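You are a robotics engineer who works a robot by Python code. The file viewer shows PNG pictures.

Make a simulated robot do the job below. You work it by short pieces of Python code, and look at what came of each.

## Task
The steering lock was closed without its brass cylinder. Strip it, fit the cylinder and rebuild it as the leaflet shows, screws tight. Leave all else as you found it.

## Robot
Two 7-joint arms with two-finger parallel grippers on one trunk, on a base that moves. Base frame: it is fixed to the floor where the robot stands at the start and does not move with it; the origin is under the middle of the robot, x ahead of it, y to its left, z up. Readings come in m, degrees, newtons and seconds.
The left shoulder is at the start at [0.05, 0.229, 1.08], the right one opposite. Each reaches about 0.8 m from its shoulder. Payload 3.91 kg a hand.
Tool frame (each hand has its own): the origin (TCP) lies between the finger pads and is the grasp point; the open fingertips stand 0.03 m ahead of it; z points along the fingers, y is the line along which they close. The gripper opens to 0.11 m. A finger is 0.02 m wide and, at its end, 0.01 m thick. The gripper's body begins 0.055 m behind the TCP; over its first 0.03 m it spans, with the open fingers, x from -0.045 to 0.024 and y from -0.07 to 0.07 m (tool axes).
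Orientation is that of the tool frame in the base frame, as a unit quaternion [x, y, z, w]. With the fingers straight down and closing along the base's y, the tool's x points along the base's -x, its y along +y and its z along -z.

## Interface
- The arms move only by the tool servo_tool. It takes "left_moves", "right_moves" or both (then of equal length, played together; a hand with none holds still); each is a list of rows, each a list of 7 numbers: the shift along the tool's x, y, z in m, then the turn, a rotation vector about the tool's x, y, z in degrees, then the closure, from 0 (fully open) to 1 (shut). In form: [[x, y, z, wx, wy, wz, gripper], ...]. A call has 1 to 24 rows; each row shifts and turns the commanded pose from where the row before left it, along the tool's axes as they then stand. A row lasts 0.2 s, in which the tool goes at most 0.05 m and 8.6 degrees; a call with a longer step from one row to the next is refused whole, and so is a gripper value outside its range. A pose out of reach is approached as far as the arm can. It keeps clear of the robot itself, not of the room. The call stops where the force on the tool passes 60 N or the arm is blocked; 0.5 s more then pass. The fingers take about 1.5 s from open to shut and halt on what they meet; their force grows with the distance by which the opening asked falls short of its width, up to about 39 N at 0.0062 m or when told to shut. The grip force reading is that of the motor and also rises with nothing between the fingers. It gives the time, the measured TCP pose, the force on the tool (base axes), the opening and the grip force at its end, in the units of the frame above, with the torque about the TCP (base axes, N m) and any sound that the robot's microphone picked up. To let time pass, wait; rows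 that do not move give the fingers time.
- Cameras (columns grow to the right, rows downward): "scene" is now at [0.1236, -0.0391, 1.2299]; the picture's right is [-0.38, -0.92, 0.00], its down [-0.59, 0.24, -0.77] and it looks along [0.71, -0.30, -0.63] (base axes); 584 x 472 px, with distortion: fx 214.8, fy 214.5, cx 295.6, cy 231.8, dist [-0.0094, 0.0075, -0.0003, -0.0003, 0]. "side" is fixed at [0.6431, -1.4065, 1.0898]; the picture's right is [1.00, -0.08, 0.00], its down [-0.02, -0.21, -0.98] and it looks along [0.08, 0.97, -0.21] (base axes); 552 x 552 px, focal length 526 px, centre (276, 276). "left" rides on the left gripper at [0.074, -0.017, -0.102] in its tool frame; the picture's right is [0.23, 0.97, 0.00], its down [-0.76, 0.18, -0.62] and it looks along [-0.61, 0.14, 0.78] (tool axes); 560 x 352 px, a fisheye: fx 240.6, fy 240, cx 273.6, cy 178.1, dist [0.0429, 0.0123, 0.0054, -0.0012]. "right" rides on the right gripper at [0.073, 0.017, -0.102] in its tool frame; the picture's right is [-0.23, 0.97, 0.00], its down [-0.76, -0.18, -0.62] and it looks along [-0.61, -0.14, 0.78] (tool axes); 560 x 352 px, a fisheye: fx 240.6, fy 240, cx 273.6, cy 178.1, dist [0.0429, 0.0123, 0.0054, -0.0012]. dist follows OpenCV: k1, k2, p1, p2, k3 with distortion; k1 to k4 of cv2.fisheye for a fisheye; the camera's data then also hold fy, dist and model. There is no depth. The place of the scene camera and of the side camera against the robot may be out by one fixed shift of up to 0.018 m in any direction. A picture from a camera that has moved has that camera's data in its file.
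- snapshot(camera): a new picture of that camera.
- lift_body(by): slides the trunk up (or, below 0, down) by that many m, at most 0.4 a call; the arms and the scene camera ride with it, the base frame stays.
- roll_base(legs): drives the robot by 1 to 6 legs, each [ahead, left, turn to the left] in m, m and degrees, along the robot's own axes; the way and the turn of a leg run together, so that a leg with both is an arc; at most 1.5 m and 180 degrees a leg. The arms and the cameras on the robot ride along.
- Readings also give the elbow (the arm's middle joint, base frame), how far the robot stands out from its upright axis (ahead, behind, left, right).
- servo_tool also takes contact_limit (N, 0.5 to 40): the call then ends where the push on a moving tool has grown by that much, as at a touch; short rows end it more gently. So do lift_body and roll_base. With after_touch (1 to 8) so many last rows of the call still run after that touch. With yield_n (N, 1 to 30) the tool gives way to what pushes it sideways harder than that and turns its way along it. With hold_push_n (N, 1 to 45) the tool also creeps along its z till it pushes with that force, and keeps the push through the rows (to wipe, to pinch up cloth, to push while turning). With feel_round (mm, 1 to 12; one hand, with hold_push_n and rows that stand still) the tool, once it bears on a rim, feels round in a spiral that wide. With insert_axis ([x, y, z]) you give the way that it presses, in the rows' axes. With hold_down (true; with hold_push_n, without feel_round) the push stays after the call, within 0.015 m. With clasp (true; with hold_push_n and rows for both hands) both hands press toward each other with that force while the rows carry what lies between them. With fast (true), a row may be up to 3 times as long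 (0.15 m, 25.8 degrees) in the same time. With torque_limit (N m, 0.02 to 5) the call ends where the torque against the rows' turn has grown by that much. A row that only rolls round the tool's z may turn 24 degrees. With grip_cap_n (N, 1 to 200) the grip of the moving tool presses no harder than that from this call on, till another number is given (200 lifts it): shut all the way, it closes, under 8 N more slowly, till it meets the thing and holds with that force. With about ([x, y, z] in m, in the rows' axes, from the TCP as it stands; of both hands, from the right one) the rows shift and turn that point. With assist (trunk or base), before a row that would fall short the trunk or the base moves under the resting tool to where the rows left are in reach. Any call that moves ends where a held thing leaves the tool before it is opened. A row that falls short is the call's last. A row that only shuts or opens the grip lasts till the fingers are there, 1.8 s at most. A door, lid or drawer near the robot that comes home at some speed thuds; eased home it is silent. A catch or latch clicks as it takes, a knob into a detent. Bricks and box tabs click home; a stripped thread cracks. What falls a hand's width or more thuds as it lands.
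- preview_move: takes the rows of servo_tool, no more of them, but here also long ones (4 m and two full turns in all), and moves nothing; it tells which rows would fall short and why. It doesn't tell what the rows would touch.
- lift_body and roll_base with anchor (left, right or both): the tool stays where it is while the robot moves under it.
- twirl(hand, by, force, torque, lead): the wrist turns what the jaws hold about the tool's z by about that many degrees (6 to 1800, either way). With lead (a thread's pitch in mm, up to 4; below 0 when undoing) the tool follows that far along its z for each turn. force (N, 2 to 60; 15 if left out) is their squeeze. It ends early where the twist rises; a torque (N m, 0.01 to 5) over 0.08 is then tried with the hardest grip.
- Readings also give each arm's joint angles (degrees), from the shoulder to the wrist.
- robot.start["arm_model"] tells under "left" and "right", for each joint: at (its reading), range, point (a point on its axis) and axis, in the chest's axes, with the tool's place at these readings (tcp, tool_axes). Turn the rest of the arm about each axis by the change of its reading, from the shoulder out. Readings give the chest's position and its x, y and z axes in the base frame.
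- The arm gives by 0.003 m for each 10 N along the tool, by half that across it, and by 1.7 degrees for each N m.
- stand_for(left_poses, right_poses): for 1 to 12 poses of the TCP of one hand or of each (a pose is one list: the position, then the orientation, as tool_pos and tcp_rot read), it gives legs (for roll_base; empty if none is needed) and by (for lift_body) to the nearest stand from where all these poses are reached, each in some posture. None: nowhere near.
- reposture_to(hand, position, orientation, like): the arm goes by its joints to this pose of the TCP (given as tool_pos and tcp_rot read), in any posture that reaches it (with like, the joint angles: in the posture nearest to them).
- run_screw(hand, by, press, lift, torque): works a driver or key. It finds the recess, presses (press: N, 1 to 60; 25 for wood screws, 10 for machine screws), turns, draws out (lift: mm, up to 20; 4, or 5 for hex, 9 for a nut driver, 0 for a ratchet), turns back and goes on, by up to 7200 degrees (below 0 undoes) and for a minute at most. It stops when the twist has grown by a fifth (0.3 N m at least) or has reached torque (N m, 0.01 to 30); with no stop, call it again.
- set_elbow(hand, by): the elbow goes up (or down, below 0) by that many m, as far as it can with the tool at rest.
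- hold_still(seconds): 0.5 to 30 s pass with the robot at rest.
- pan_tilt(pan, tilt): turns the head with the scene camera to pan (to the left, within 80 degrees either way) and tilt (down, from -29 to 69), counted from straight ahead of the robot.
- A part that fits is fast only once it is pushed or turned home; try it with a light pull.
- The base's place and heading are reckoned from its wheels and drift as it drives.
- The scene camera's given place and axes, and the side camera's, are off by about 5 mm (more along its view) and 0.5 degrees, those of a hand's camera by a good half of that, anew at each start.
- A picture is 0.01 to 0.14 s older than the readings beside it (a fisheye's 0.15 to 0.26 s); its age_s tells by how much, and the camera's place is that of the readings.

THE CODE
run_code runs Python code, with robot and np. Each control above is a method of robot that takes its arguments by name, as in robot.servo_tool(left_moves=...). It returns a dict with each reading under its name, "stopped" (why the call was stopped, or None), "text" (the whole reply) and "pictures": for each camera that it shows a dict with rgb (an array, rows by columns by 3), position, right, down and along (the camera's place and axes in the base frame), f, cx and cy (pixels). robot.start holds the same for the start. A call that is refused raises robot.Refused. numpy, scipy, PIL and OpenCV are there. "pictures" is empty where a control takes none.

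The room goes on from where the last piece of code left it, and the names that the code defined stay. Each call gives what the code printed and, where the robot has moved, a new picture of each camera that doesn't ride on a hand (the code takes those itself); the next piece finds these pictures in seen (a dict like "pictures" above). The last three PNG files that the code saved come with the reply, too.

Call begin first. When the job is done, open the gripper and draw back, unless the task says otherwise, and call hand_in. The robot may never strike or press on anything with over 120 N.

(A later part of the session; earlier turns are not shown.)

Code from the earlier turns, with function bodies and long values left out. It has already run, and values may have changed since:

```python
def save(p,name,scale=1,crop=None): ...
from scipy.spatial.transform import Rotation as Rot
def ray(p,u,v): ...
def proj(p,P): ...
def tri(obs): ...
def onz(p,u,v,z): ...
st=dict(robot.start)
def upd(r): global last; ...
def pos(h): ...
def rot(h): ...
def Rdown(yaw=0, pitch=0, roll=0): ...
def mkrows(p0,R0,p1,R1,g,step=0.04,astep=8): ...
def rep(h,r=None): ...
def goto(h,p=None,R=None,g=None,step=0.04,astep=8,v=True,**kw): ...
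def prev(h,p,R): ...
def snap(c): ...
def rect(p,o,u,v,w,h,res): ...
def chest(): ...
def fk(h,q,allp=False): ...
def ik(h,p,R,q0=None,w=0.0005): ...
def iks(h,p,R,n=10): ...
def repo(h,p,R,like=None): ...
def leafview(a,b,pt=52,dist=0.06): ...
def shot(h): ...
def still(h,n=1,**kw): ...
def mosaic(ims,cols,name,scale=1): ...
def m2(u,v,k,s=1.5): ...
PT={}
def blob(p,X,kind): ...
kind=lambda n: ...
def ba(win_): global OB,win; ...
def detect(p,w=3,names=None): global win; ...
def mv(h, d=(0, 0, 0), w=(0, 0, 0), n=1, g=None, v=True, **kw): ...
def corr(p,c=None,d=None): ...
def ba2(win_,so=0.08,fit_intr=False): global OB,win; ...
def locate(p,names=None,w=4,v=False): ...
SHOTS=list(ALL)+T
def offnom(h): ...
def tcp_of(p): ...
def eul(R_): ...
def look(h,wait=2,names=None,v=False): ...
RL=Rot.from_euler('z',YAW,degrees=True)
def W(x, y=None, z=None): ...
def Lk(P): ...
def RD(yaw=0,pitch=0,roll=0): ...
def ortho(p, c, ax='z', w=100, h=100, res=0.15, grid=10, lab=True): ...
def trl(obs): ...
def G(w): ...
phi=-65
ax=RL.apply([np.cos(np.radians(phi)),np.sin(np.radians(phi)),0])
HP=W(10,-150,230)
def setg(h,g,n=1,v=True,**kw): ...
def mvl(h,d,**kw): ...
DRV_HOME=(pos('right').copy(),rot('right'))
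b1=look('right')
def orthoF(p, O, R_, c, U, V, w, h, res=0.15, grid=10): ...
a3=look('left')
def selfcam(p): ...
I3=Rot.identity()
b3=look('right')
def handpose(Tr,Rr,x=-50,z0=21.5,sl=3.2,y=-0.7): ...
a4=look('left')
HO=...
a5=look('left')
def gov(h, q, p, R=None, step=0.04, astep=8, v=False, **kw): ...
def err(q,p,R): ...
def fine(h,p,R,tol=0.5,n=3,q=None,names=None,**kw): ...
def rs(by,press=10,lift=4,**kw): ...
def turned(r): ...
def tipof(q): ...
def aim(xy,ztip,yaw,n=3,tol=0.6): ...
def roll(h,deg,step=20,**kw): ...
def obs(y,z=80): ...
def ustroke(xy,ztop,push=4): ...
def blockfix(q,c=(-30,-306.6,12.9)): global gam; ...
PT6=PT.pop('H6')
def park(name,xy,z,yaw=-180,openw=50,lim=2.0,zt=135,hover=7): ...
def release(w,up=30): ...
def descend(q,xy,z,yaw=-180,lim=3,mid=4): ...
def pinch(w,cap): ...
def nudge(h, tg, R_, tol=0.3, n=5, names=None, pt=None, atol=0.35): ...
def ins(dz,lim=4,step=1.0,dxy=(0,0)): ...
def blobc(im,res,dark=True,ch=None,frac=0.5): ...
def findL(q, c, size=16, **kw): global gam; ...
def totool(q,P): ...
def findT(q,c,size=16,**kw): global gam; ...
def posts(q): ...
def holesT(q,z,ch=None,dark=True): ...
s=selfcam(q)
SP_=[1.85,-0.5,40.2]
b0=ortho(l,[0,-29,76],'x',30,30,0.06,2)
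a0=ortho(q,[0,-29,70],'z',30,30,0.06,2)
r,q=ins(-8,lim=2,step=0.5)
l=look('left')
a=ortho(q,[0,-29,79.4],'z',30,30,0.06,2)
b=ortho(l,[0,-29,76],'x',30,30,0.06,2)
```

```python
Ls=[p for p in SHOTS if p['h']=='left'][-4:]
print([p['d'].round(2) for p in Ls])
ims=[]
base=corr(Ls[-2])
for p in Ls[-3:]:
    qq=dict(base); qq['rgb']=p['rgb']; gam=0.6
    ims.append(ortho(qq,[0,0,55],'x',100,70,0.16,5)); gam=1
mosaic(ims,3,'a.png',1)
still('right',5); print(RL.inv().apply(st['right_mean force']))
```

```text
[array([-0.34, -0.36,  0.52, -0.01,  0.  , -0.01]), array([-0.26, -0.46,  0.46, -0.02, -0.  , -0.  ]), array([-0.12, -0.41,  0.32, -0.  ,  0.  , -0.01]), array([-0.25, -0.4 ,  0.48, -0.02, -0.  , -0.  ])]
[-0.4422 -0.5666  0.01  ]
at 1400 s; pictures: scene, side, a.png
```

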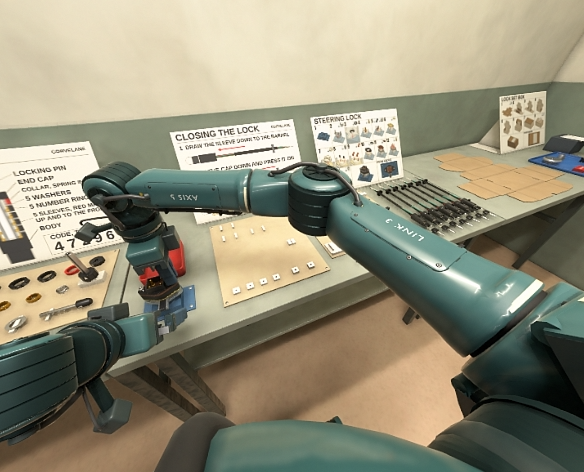

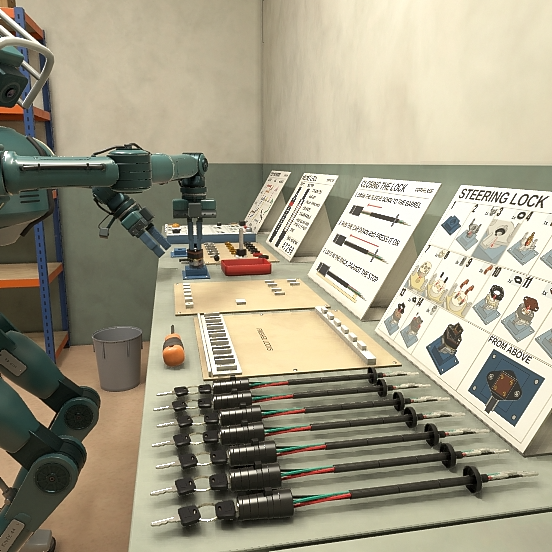

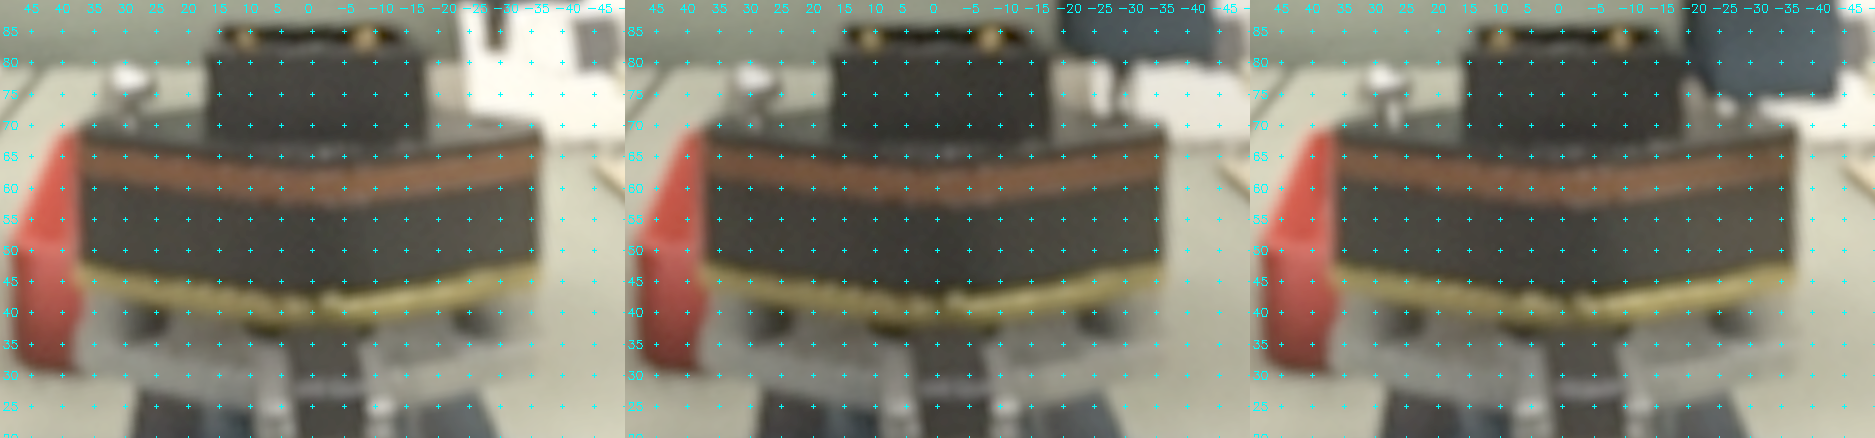

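```python
r,q=ins(-1.2,lim=1.5,step=0.2)
print(Lk(q['T']+q['R'].apply(np.array(SP_)*0.001)),q['n'])
l=look('left')
ims=[]
for p in [Ls[-2],Ls[-1],l]:
    qq=dict(base); qq['rgb']=p['rgb']; gam=0.6
    ims.append(ortho(qq,[0,0,55],'x',100,70,0.16,5)); gam=1
mosaic(ims,3,'a.png',1)
```

```text
ins [  1.11 -30.73 107.15] [-0.18  0.14] -83.76 F [-0.5 -1.2  0.5] STOP  []
[  0.4715 -28.799   66.9601] 2
at 1402 s; pictures: scene, side, a.png
```

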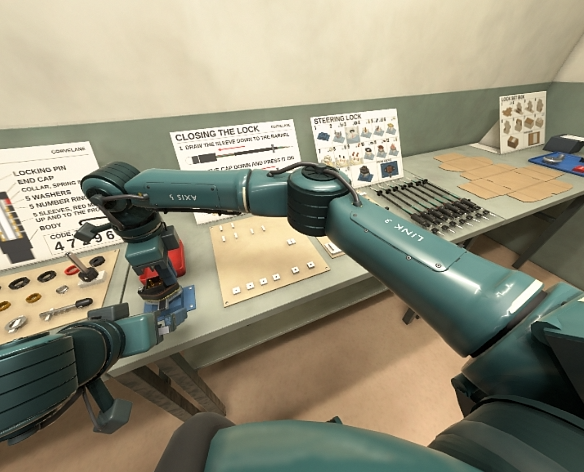

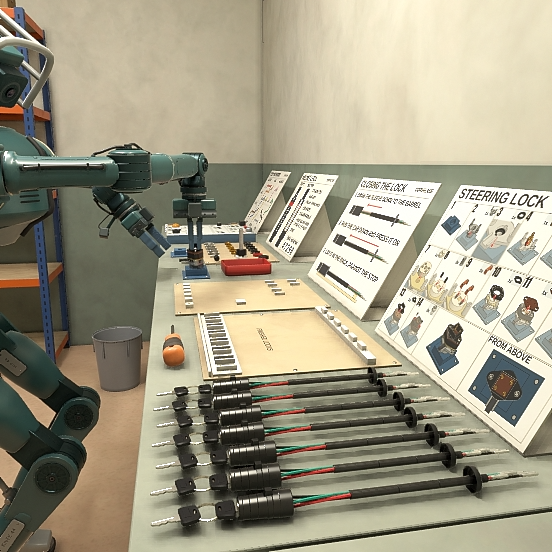

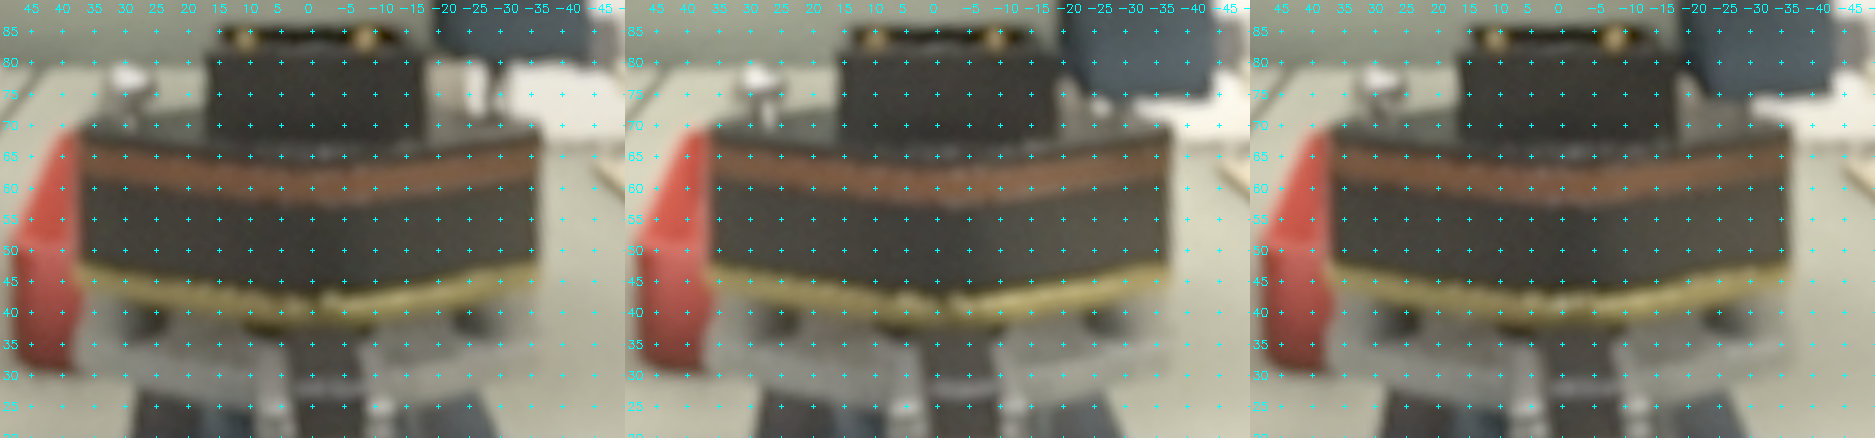

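```python
q=release(20,up=22); l=look('left')
gam=0.6
a=ortho(q,[0,0,79.4],'z',90,40,0.1,5)
b=ortho(l,[0,0,70],'x',90,40,0.1,5)
gam=1
mosaic([a,b],1,'a.png',1.5)
```

```text
at 1405 s; pictures: scene, side, a.png
```

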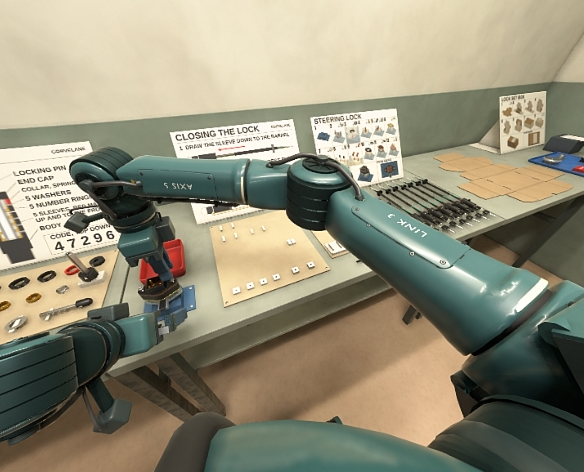

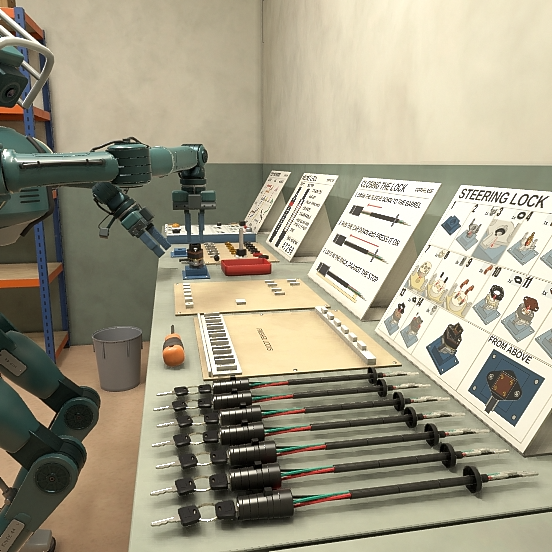

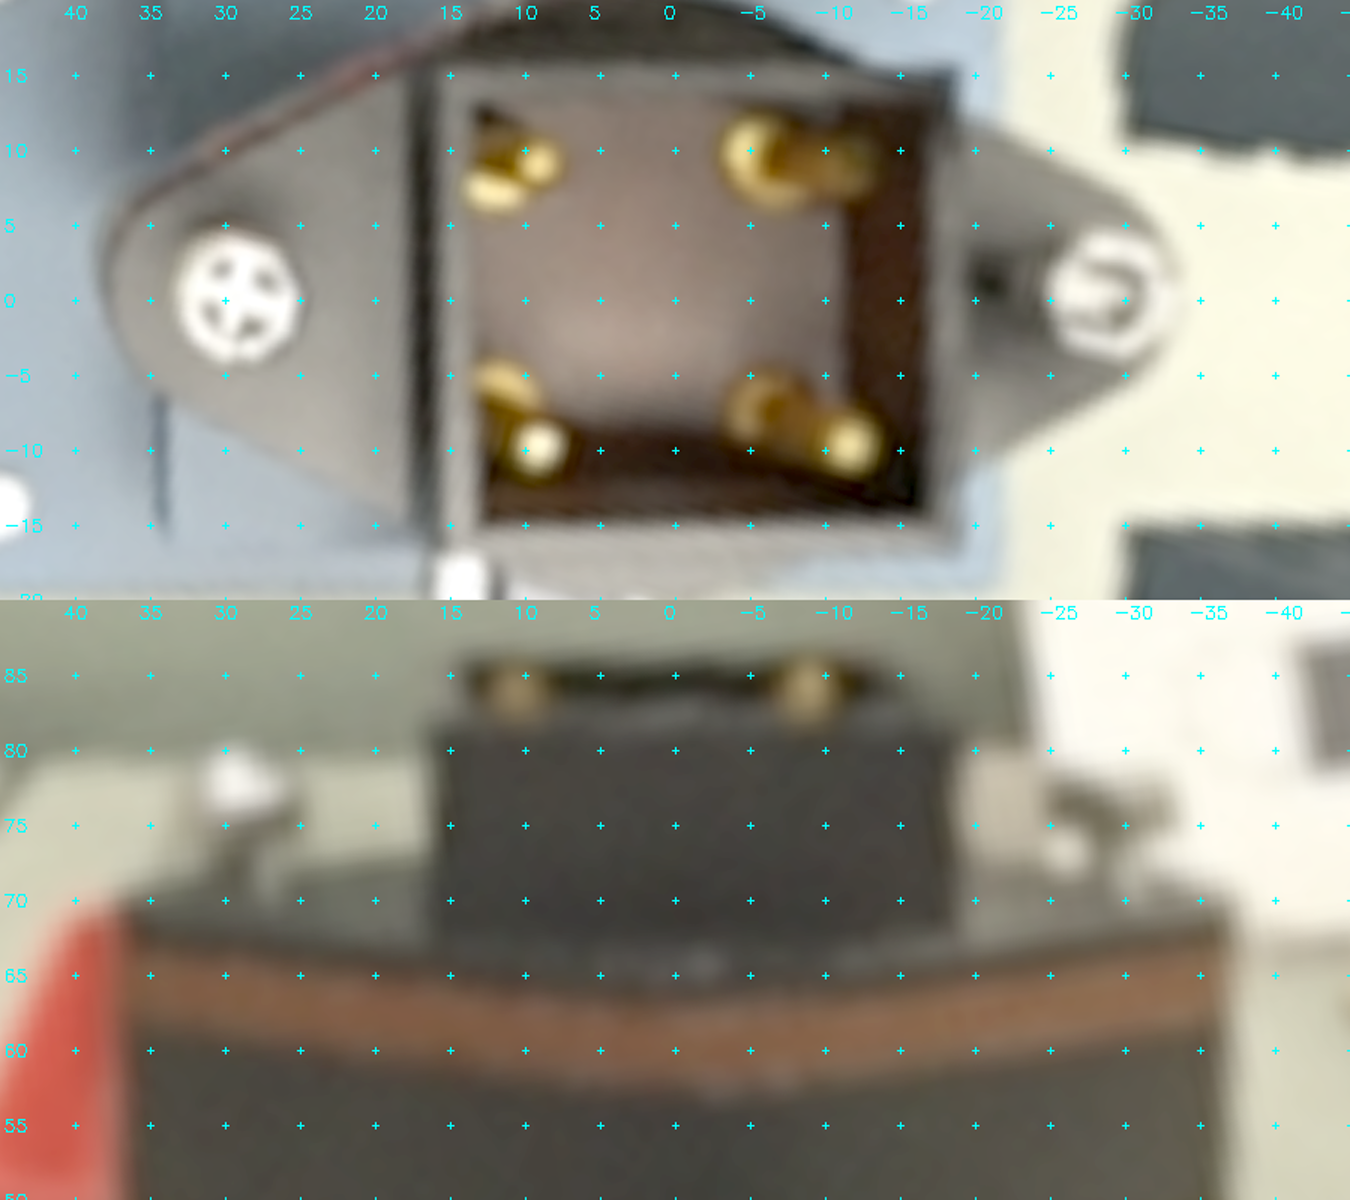

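```python
PT['H6']=PT6
mvl('right',[0,0,30],n=3,v=False)
goto('right',W(-30,-300,180),RD(-90),step=0.04,v=False)
goto('right',W(-66,-588,150),RD(-90),step=0.04,v=False)
setg('right',G(48),2,grip_cap_n=200,v=False)
goto('right',W(-66,-588,90),RD(-90),step=0.02)
goto('left',W(-85,30,140),RD(-5,30),step=0.02,astep=5)
goto('left',W(-60,90,190),RD(20,0),step=0.025,astep=6)
goto('left',W(-60,120,230),RD(90,-30),step=0.025,astep=6)
print(st['left_joint angles'],st['right_joint angles'])
q=look('right'); print(Lk(q['T']),Lk(pos('right')),Lk(DRV_HOME[0]))
a=ortho(q,[-66,-560,18],'z',220,80,0.2,10)
save(a,'a.png',1.4); save(q,'b.png',2)
```

```text
right p [ 0.542  -0.5754  0.8893] e [ -0.   -0.2 -84. ] F [0.3, -0.1, -0.4] M [-0.03, 0.0, 0.01] op 0.0485 gf 0.0 stop None 
left p [0.4551 0.0358 0.9389] e [  0.  -30.2   0.8] F [-0.1, -0.9, 0.5] M [0.03, -0.02, -0.01] op 0.1098 gf 0.1 stop None 
left p [0.475  0.0998 0.9901] e [-0.2  0.3 26. ] F [0.4, -0.5, -0.7] M [0.0, 0.03, 0.0] op 0.1098 gf 0.1 stop None 
left p [0.472  0.1277 1.0308] e [ 0.1 29.8 96.3] F [-0.6, -0.1, 0.3] M [0.0, -0.02, -0.01] op 0.1098 gf 0.1 stop None 
[90.5, 65.8, -70.1, 102.9, -62.2, 90.1, -47.0] [82.1, 76.6, -81.3, 94.3, -91.8, 91.2, -73.0]
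[ -64.3783 -587.6834   89.8213] [ -64.6864 -587.5548   91.3   ] [ -64.6456 -589.0675   33.6   ]
at 1419 s; pictures: scene, side, a.png, b.png
```

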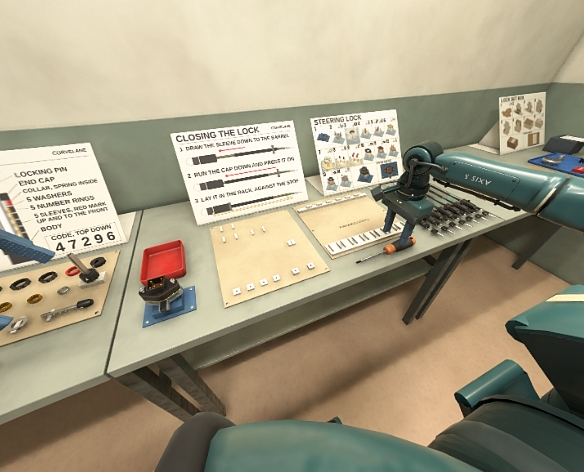

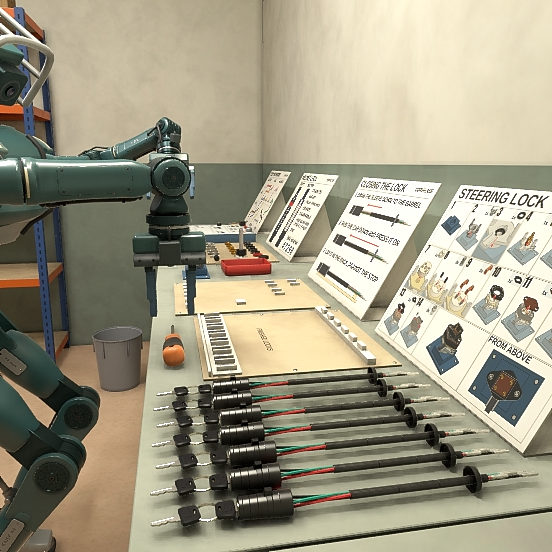

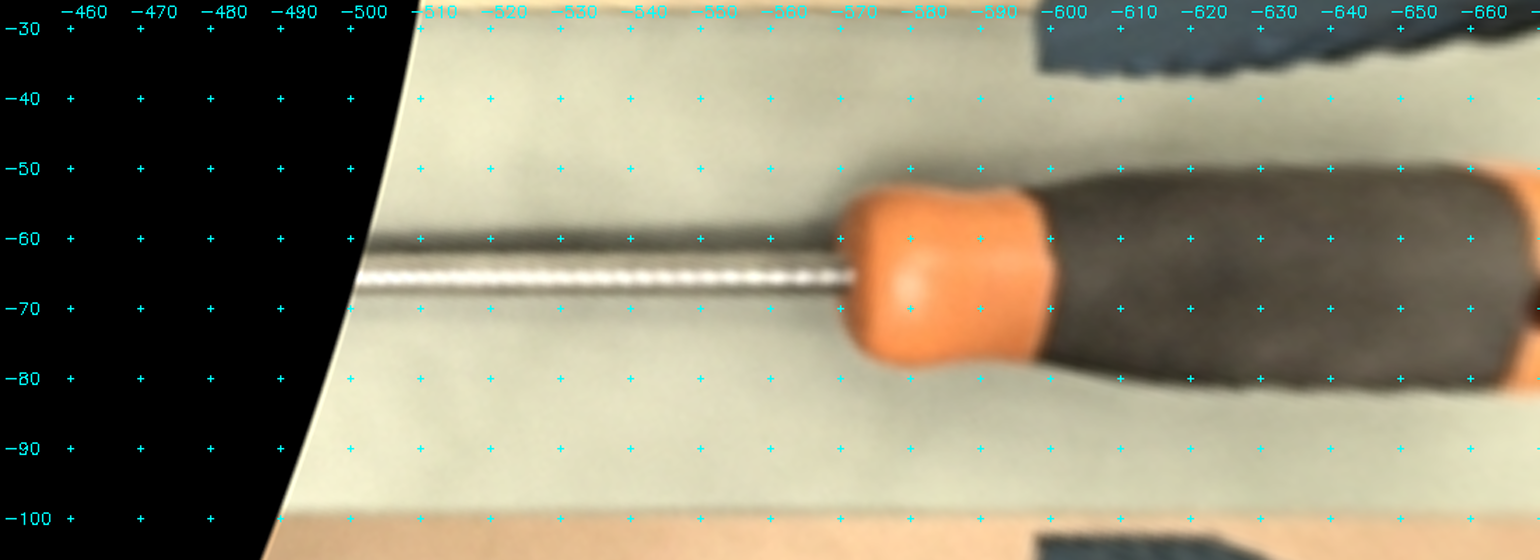

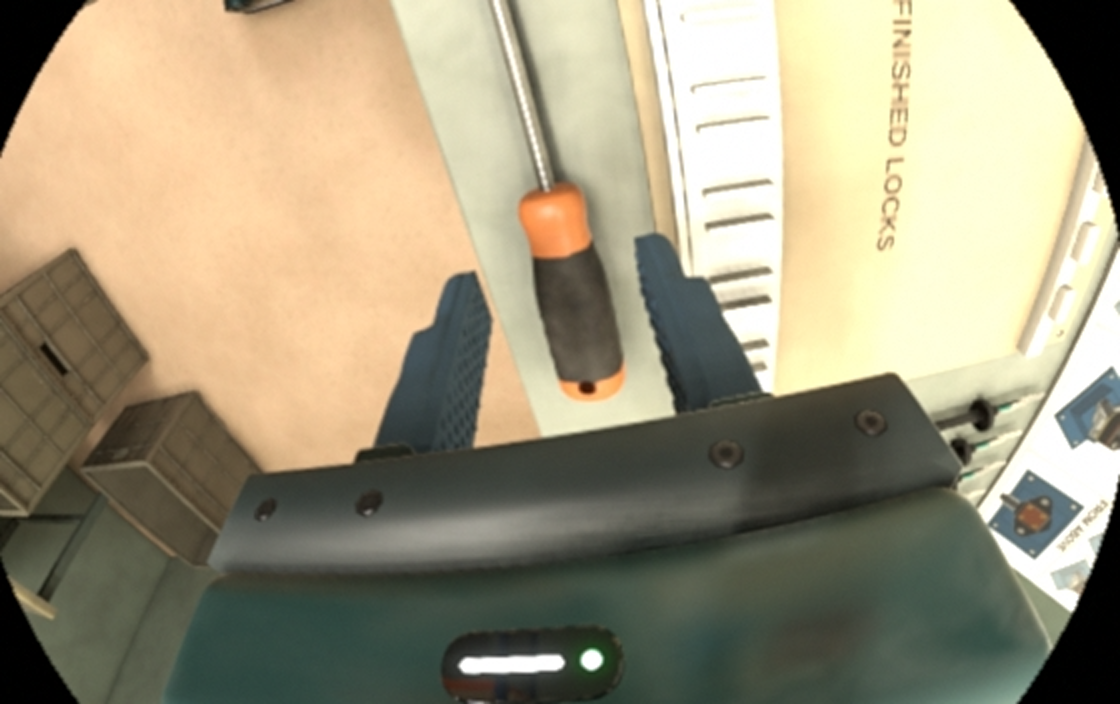

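```python
goto('right',W(-65,-588,45),RD(-90),step=0.015,v=False)
q=look('right'); print(Lk(q['T']),Lk(pos('right')))
a=ortho(q,[-66,-560,13],'z',160,80,0.2,10)
r=goto('right',DRV_HOME[0],DRV_HOME[1],step=0.004,contact_limit=3)
q=look('right'); print(Lk(q['T']),Lk(pos('right')))
b=ortho(q,[-66,-560,13],'z',160,80,0.2,10)
s=selfcam(q); c=orthoF(s,np.zeros(3),I3,[10,0,21.5],[0,1,0],[-1,0,0],80,80,0.2,10)
mosaic([a,b,c],1,'a.png',1.2)
```

```text
[ -64.6984 -588.2813   43.9201] [ -65.7862 -588.4438   44.5   ]
right p [ 0.5427 -0.5758  0.8327] e [ -0.   -0.2 -84. ] F [-0.8, -0.3, -0.8] M [0.0, 0.02, -0.02] op 0.0485 gf 0.1 stop None 
[ -63.3552 -588.7534   33.2689] [ -63.7236 -587.9585   32.9   ]
at 1422 s; pictures: scene, side, a.png
```

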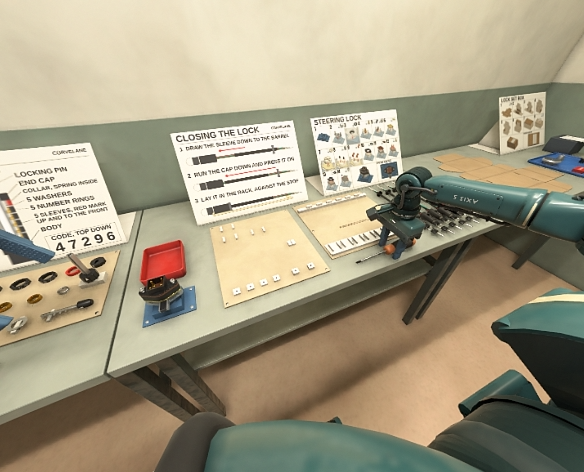

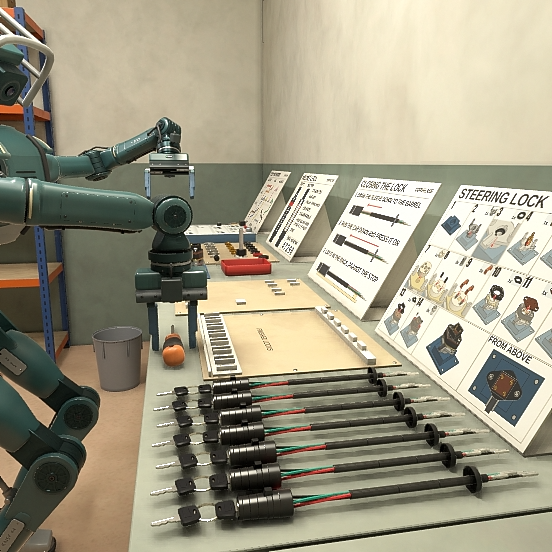

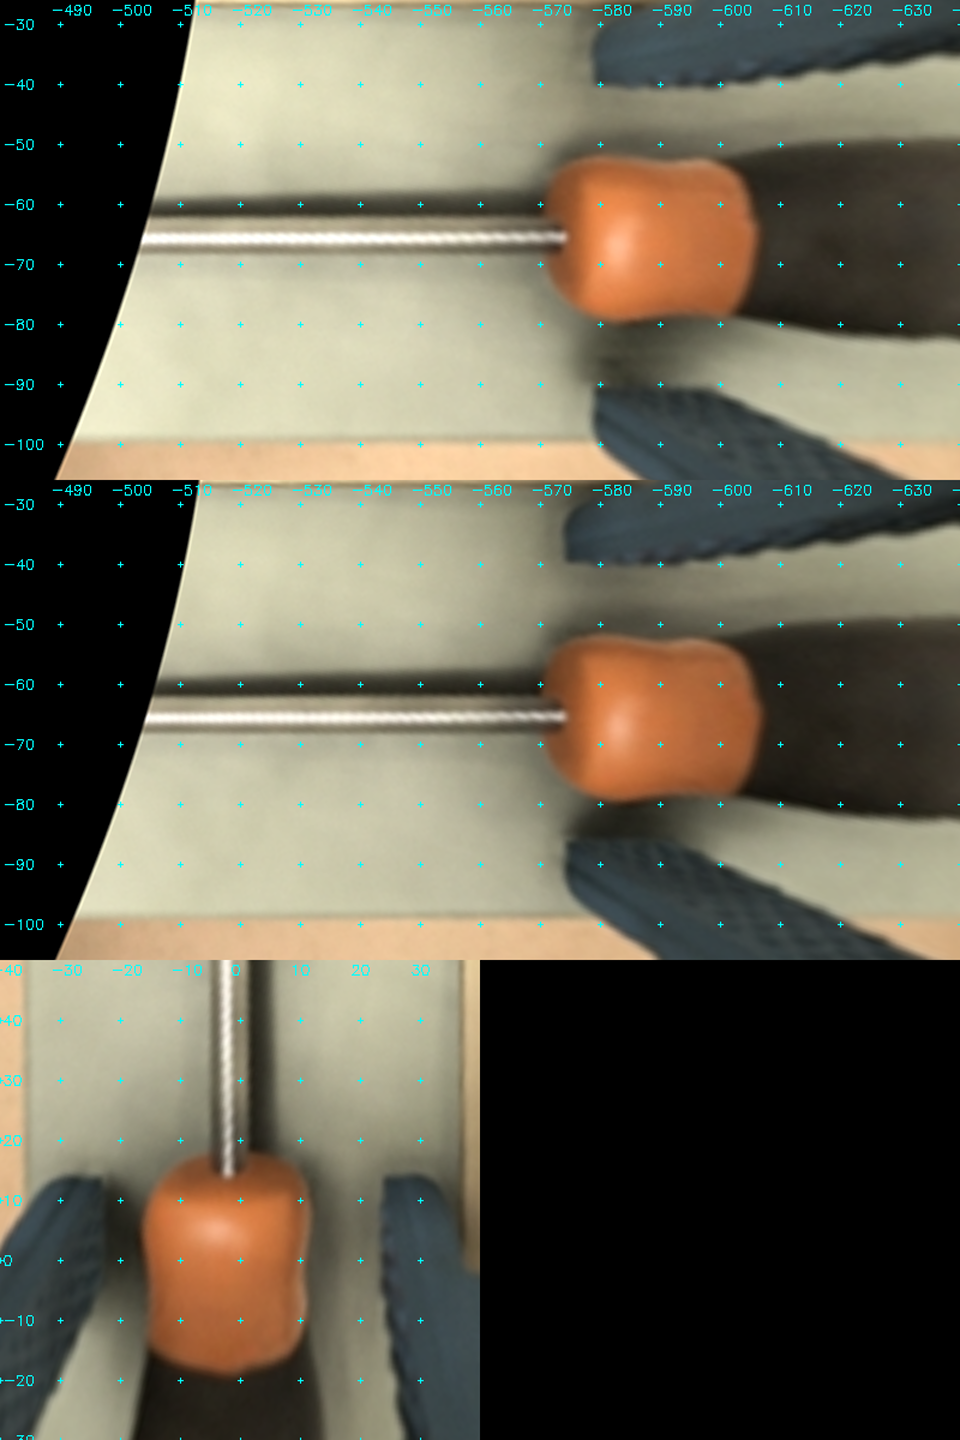

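```python
mvl('right',[-1.4,0,0],v=False)
setg('right',G(32),1,v=False); setg('right',1.0,3)
mvl('right',[0,0,60],n=5)
q=look('right'); s=selfcam(q)
c=orthoF(s,np.zeros(3),I3,[20,0,21.5],[0,1,0],[-1,0,0],60,160,0.2,10)
ims=[c]
for nm in ['a1','a2','a3','a4','a5','b1','b2','b3']:
    v_=globals()[nm]; print(nm,type(v_), (v_['h'],Lk(v_['tp']).round(0)) if isinstance(v_,dict) else getattr(v_,'shape',None))
for nm in ['a2','a3']:
    v_=globals()[nm]
    if isinstance(v_,dict) and v_['h']=='right': ims.append(orthoF(selfcam(v_),np.zeros(3),I3,[20,0,21.5],[0,1,0],[-1,0,0],60,160,0.2,10))
mosaic(ims,3,'a.png',1.3)
```

```text
right p [ 0.541  -0.5769  0.8335] e [  0.   0. -84.] F [0.0, 0.3, 0.7] M [-0.01, 0.04, 0.0] op 0.0263 gf 38.9 stop None 
right p [ 0.5413 -0.5759  0.8926] e [  0.1  -0.1 -84. ] F [-0.4, -0.5, -0.4] M [-0.02, 0.02, 0.0] op 0.0263 gf 38.7 stop None 
a1 <class 'dict'> ('left', array([-96.,  13.,  89.]))
a2 <class 'dict'> ('left', array([-82.,  13.,  79.]))
a3 <class 'dict'> ('left', array([-54., -14., 211.]))
a4 <class 'dict'> ('left', array([ -10., -105.,  212.]))
a5 <class 'dict'> ('left', array([ -12., -106.,  213.]))
b1 <class 'dict'> ('right', array([   9., -150.,  231.]))
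b2 <class 'dict'> ('right', array([   8., -150.,  230.]))
b3 <class 'dict'> ('right', array([  11., -150.,  231.]))
at 1426 s; pictures: scene, side, a.png
```

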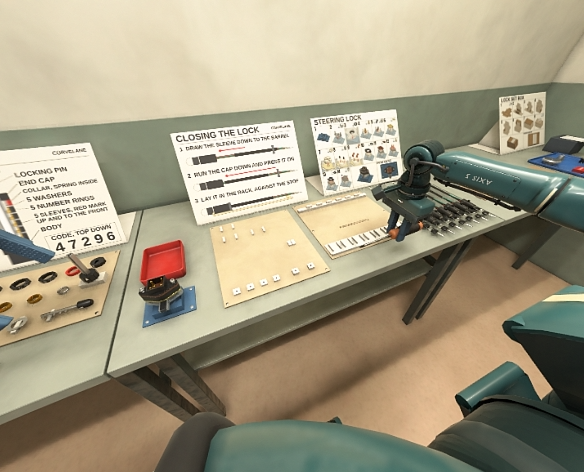

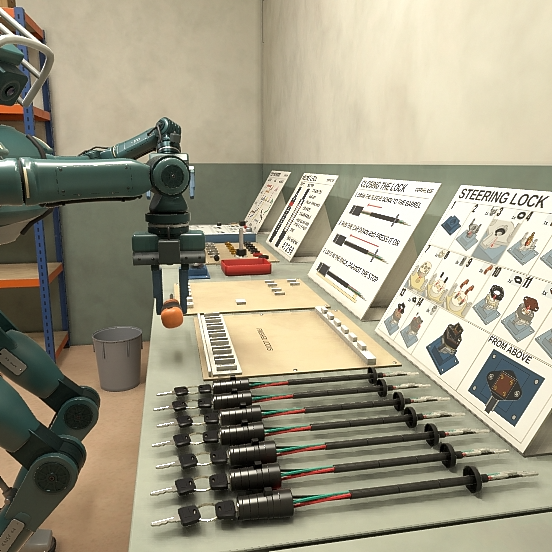

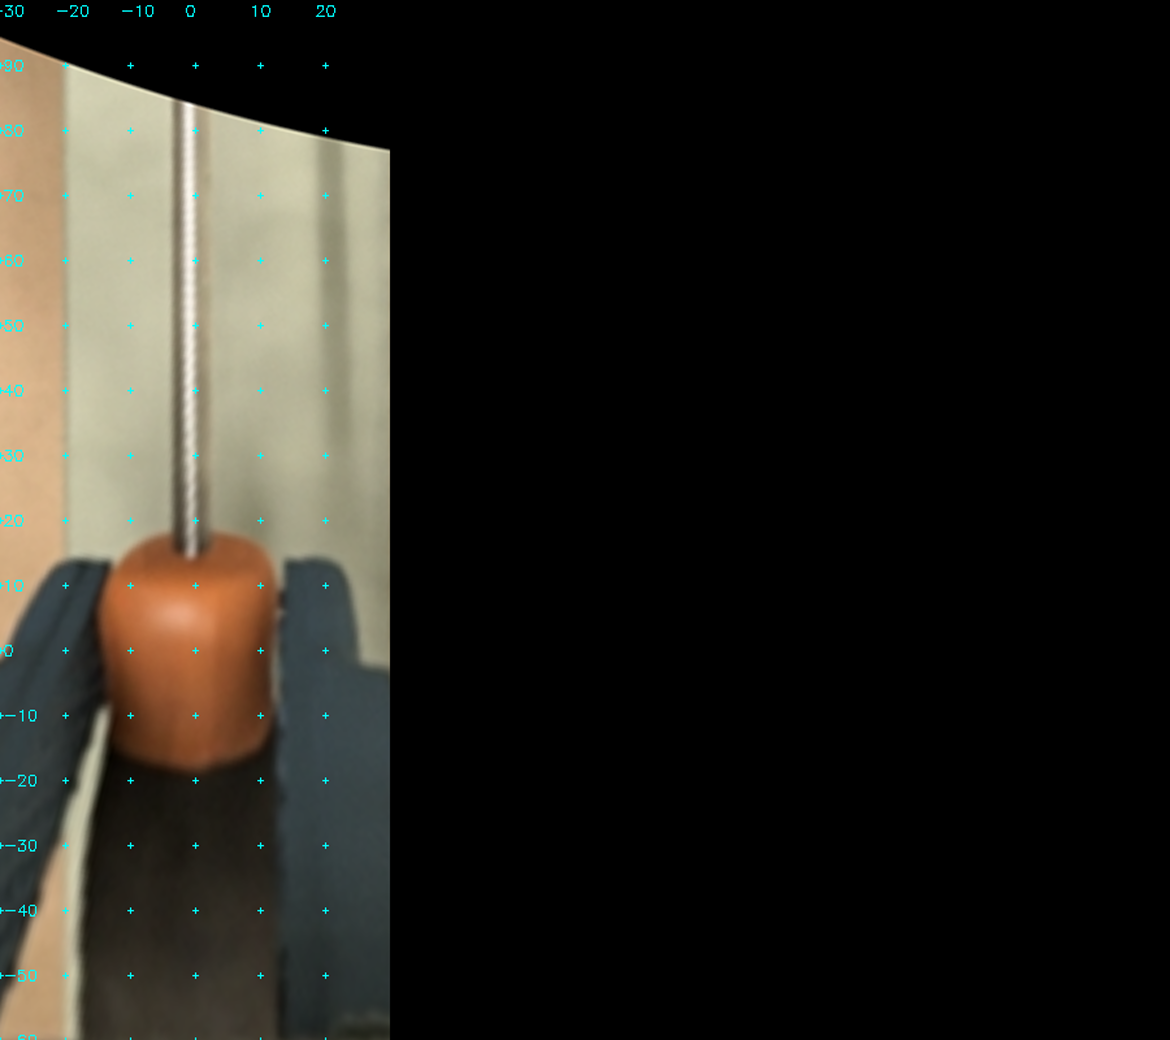

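```python
goto('right',W(-40,-520,200),RD(-100),step=0.03,v=False)
goto('right',W(10,-300,230),RD(-190),step=0.03,v=False)
setg('left',G(60),2,v=False)
goto('left',HP+np.array([0,0,-0.015])-0.17*ax,RD(phi+180,-87),step=0.025,astep=6)
goto('right',HP,RD(phi-180),step=0.03)
q=look('right'); l=look('left')
print(st['left_joint angles'],st['right_joint angles'],q['n'],l['n'])
ims=[orthoF(selfcam(p),np.zeros(3),I3,[0,0,21.5],[0,1,0],[-1,0,0],60,190,0.2,10) for p in (q,b1,b3)]
mosaic(ims,3,'a.png',1.2)
mosaic([l,a3,a4,a5],2,'b.png',1.6)
```

```text
left p [0.4838 0.0151 1.0145] e [ -2.3  86.8 118.9] F [0.2, 0.1, -1.1] M [-0.04, -0.01, -0.03] op 0.0603 gf 0.0 stop None 
right p [ 0.571  -0.1321  1.0298] e [  0.1  -0.1 120.8] F [0.9, -0.4, -1.2] M [0.04, 0.01, 0.0] op 0.0263 gf 39.0 stop None 
[50.0, 73.8, -57.7, 126.0, -27.4, 15.8, -75.2] [104.6, 11.0, -86.4, 71.7, -78.1, 100.2, 126.6] 3 1
at 1437 s; pictures: scene, side, a.png, b.png
```

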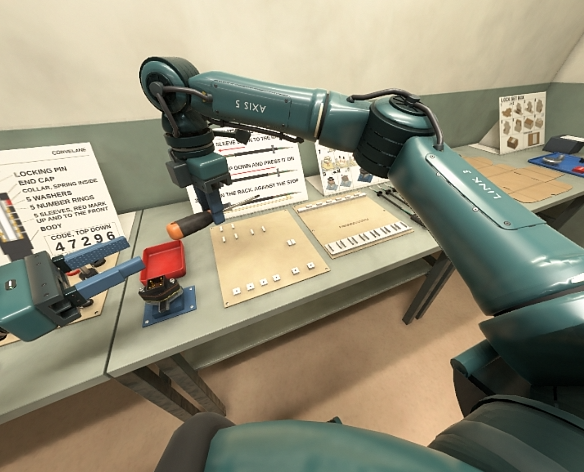

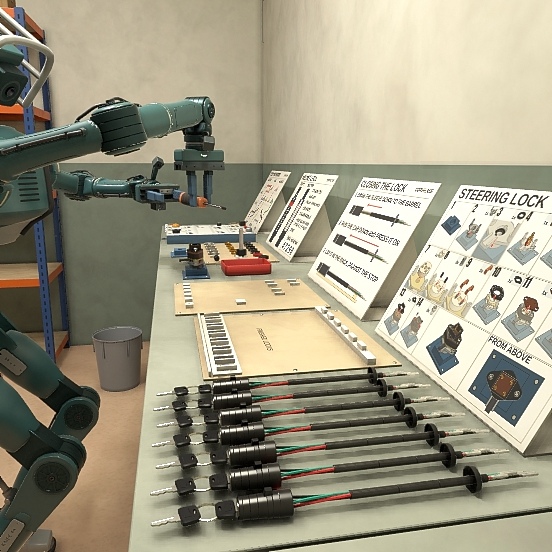

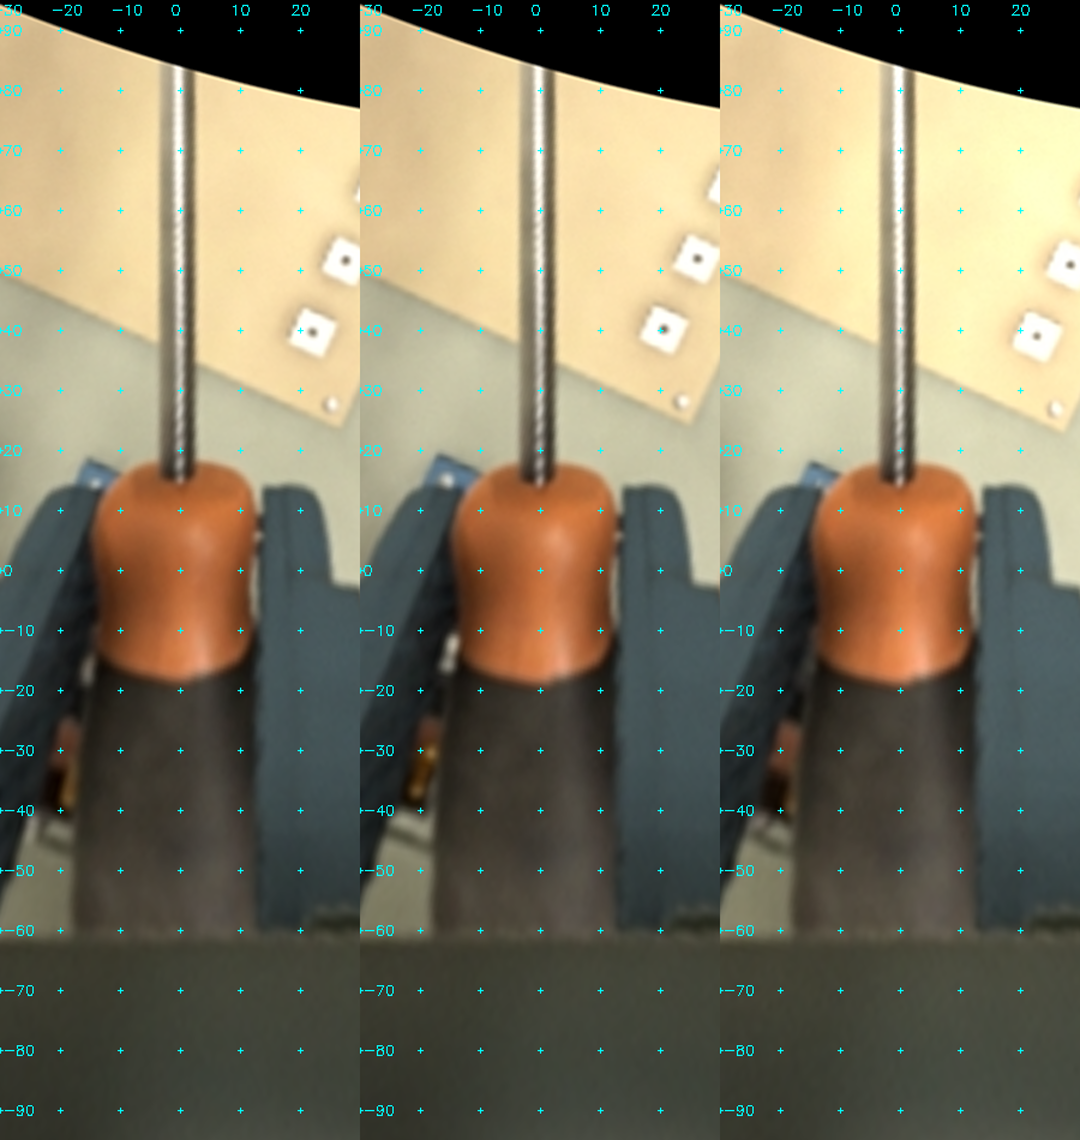

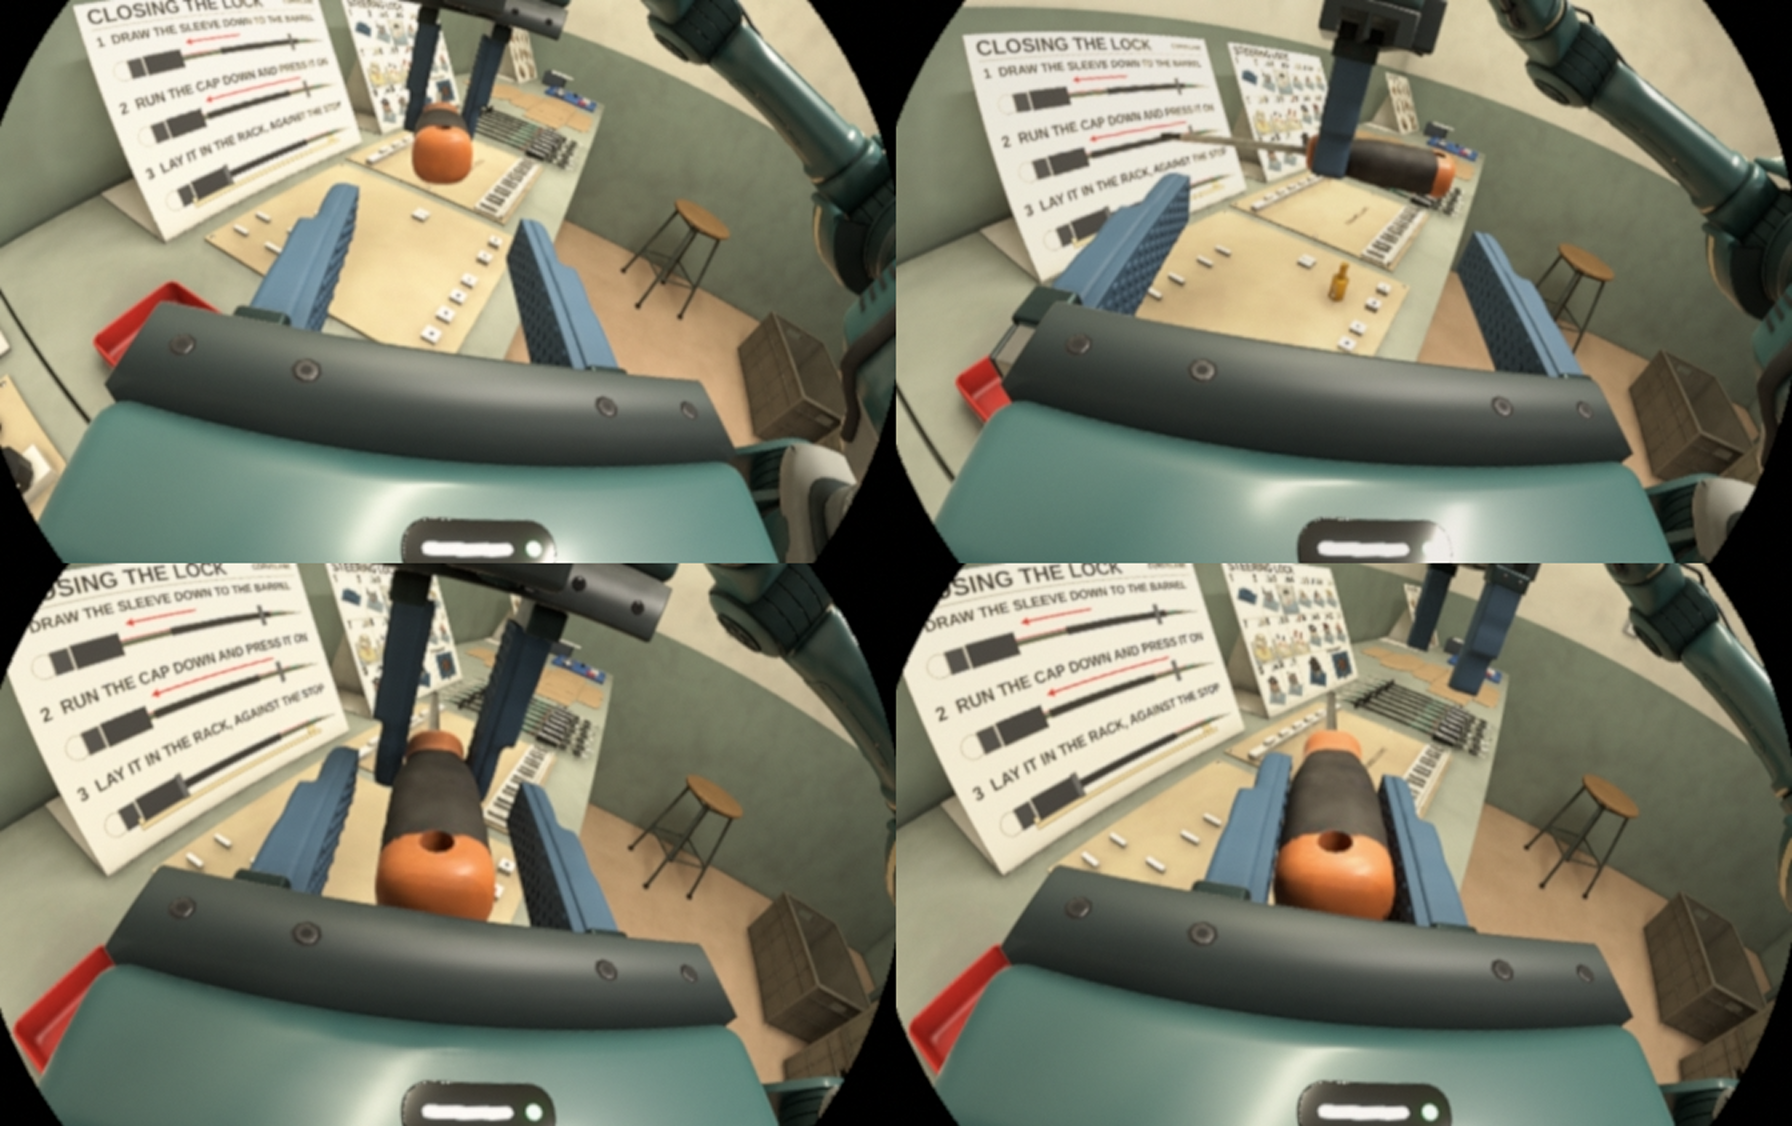

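```python
def avgpose(h,n=4):
    P_=[];Q=[]
    for i in range(n): still(h,1); P_.append(pos(h)); Q.append(rot(h).as_quat())
    return np.mean(P_,0),Rot.from_quat(Q).mean()
Tr,Rr=avgpose('right')
pl,Rl=handpose(Tr,Rr); print(pl,HO[0],np.degrees((Rl*HO[1].inv()).as_rotvec()))
zl=Rl.apply([0,0,1])
goto('left',pl-0.09*zl,Rl,step=0.02,v=False)
r=goto('left',pl,Rl,step=0.008,contact_limit=3)
l=look('left'); q=look('right')
ims=[orthoF(selfcam(p),np.zeros(3),I3,[0,0,70],[0,1,0],[0,0,-1],70,240,0.25,10) for p in (l,a4,a5)]
mosaic(ims,3,'a.png',1.3)
mosaic([l,a4],1,'b.png',2)
```

```text
[ 0.5452 -0.0894  1.0105] [ 0.5457 -0.0901  1.0117] [ 0.0698  0.1721 -0.384 ]
left p [ 0.5463 -0.0898  1.0104] e [  2.3  86.3 123.4] F [0.3, 0.0, 0.2] M [0.01, 0.0, 0.01] op 0.0603 gf 0.1 stop None
at 1444 s; pictures: scene, side, a.png, b.png
```

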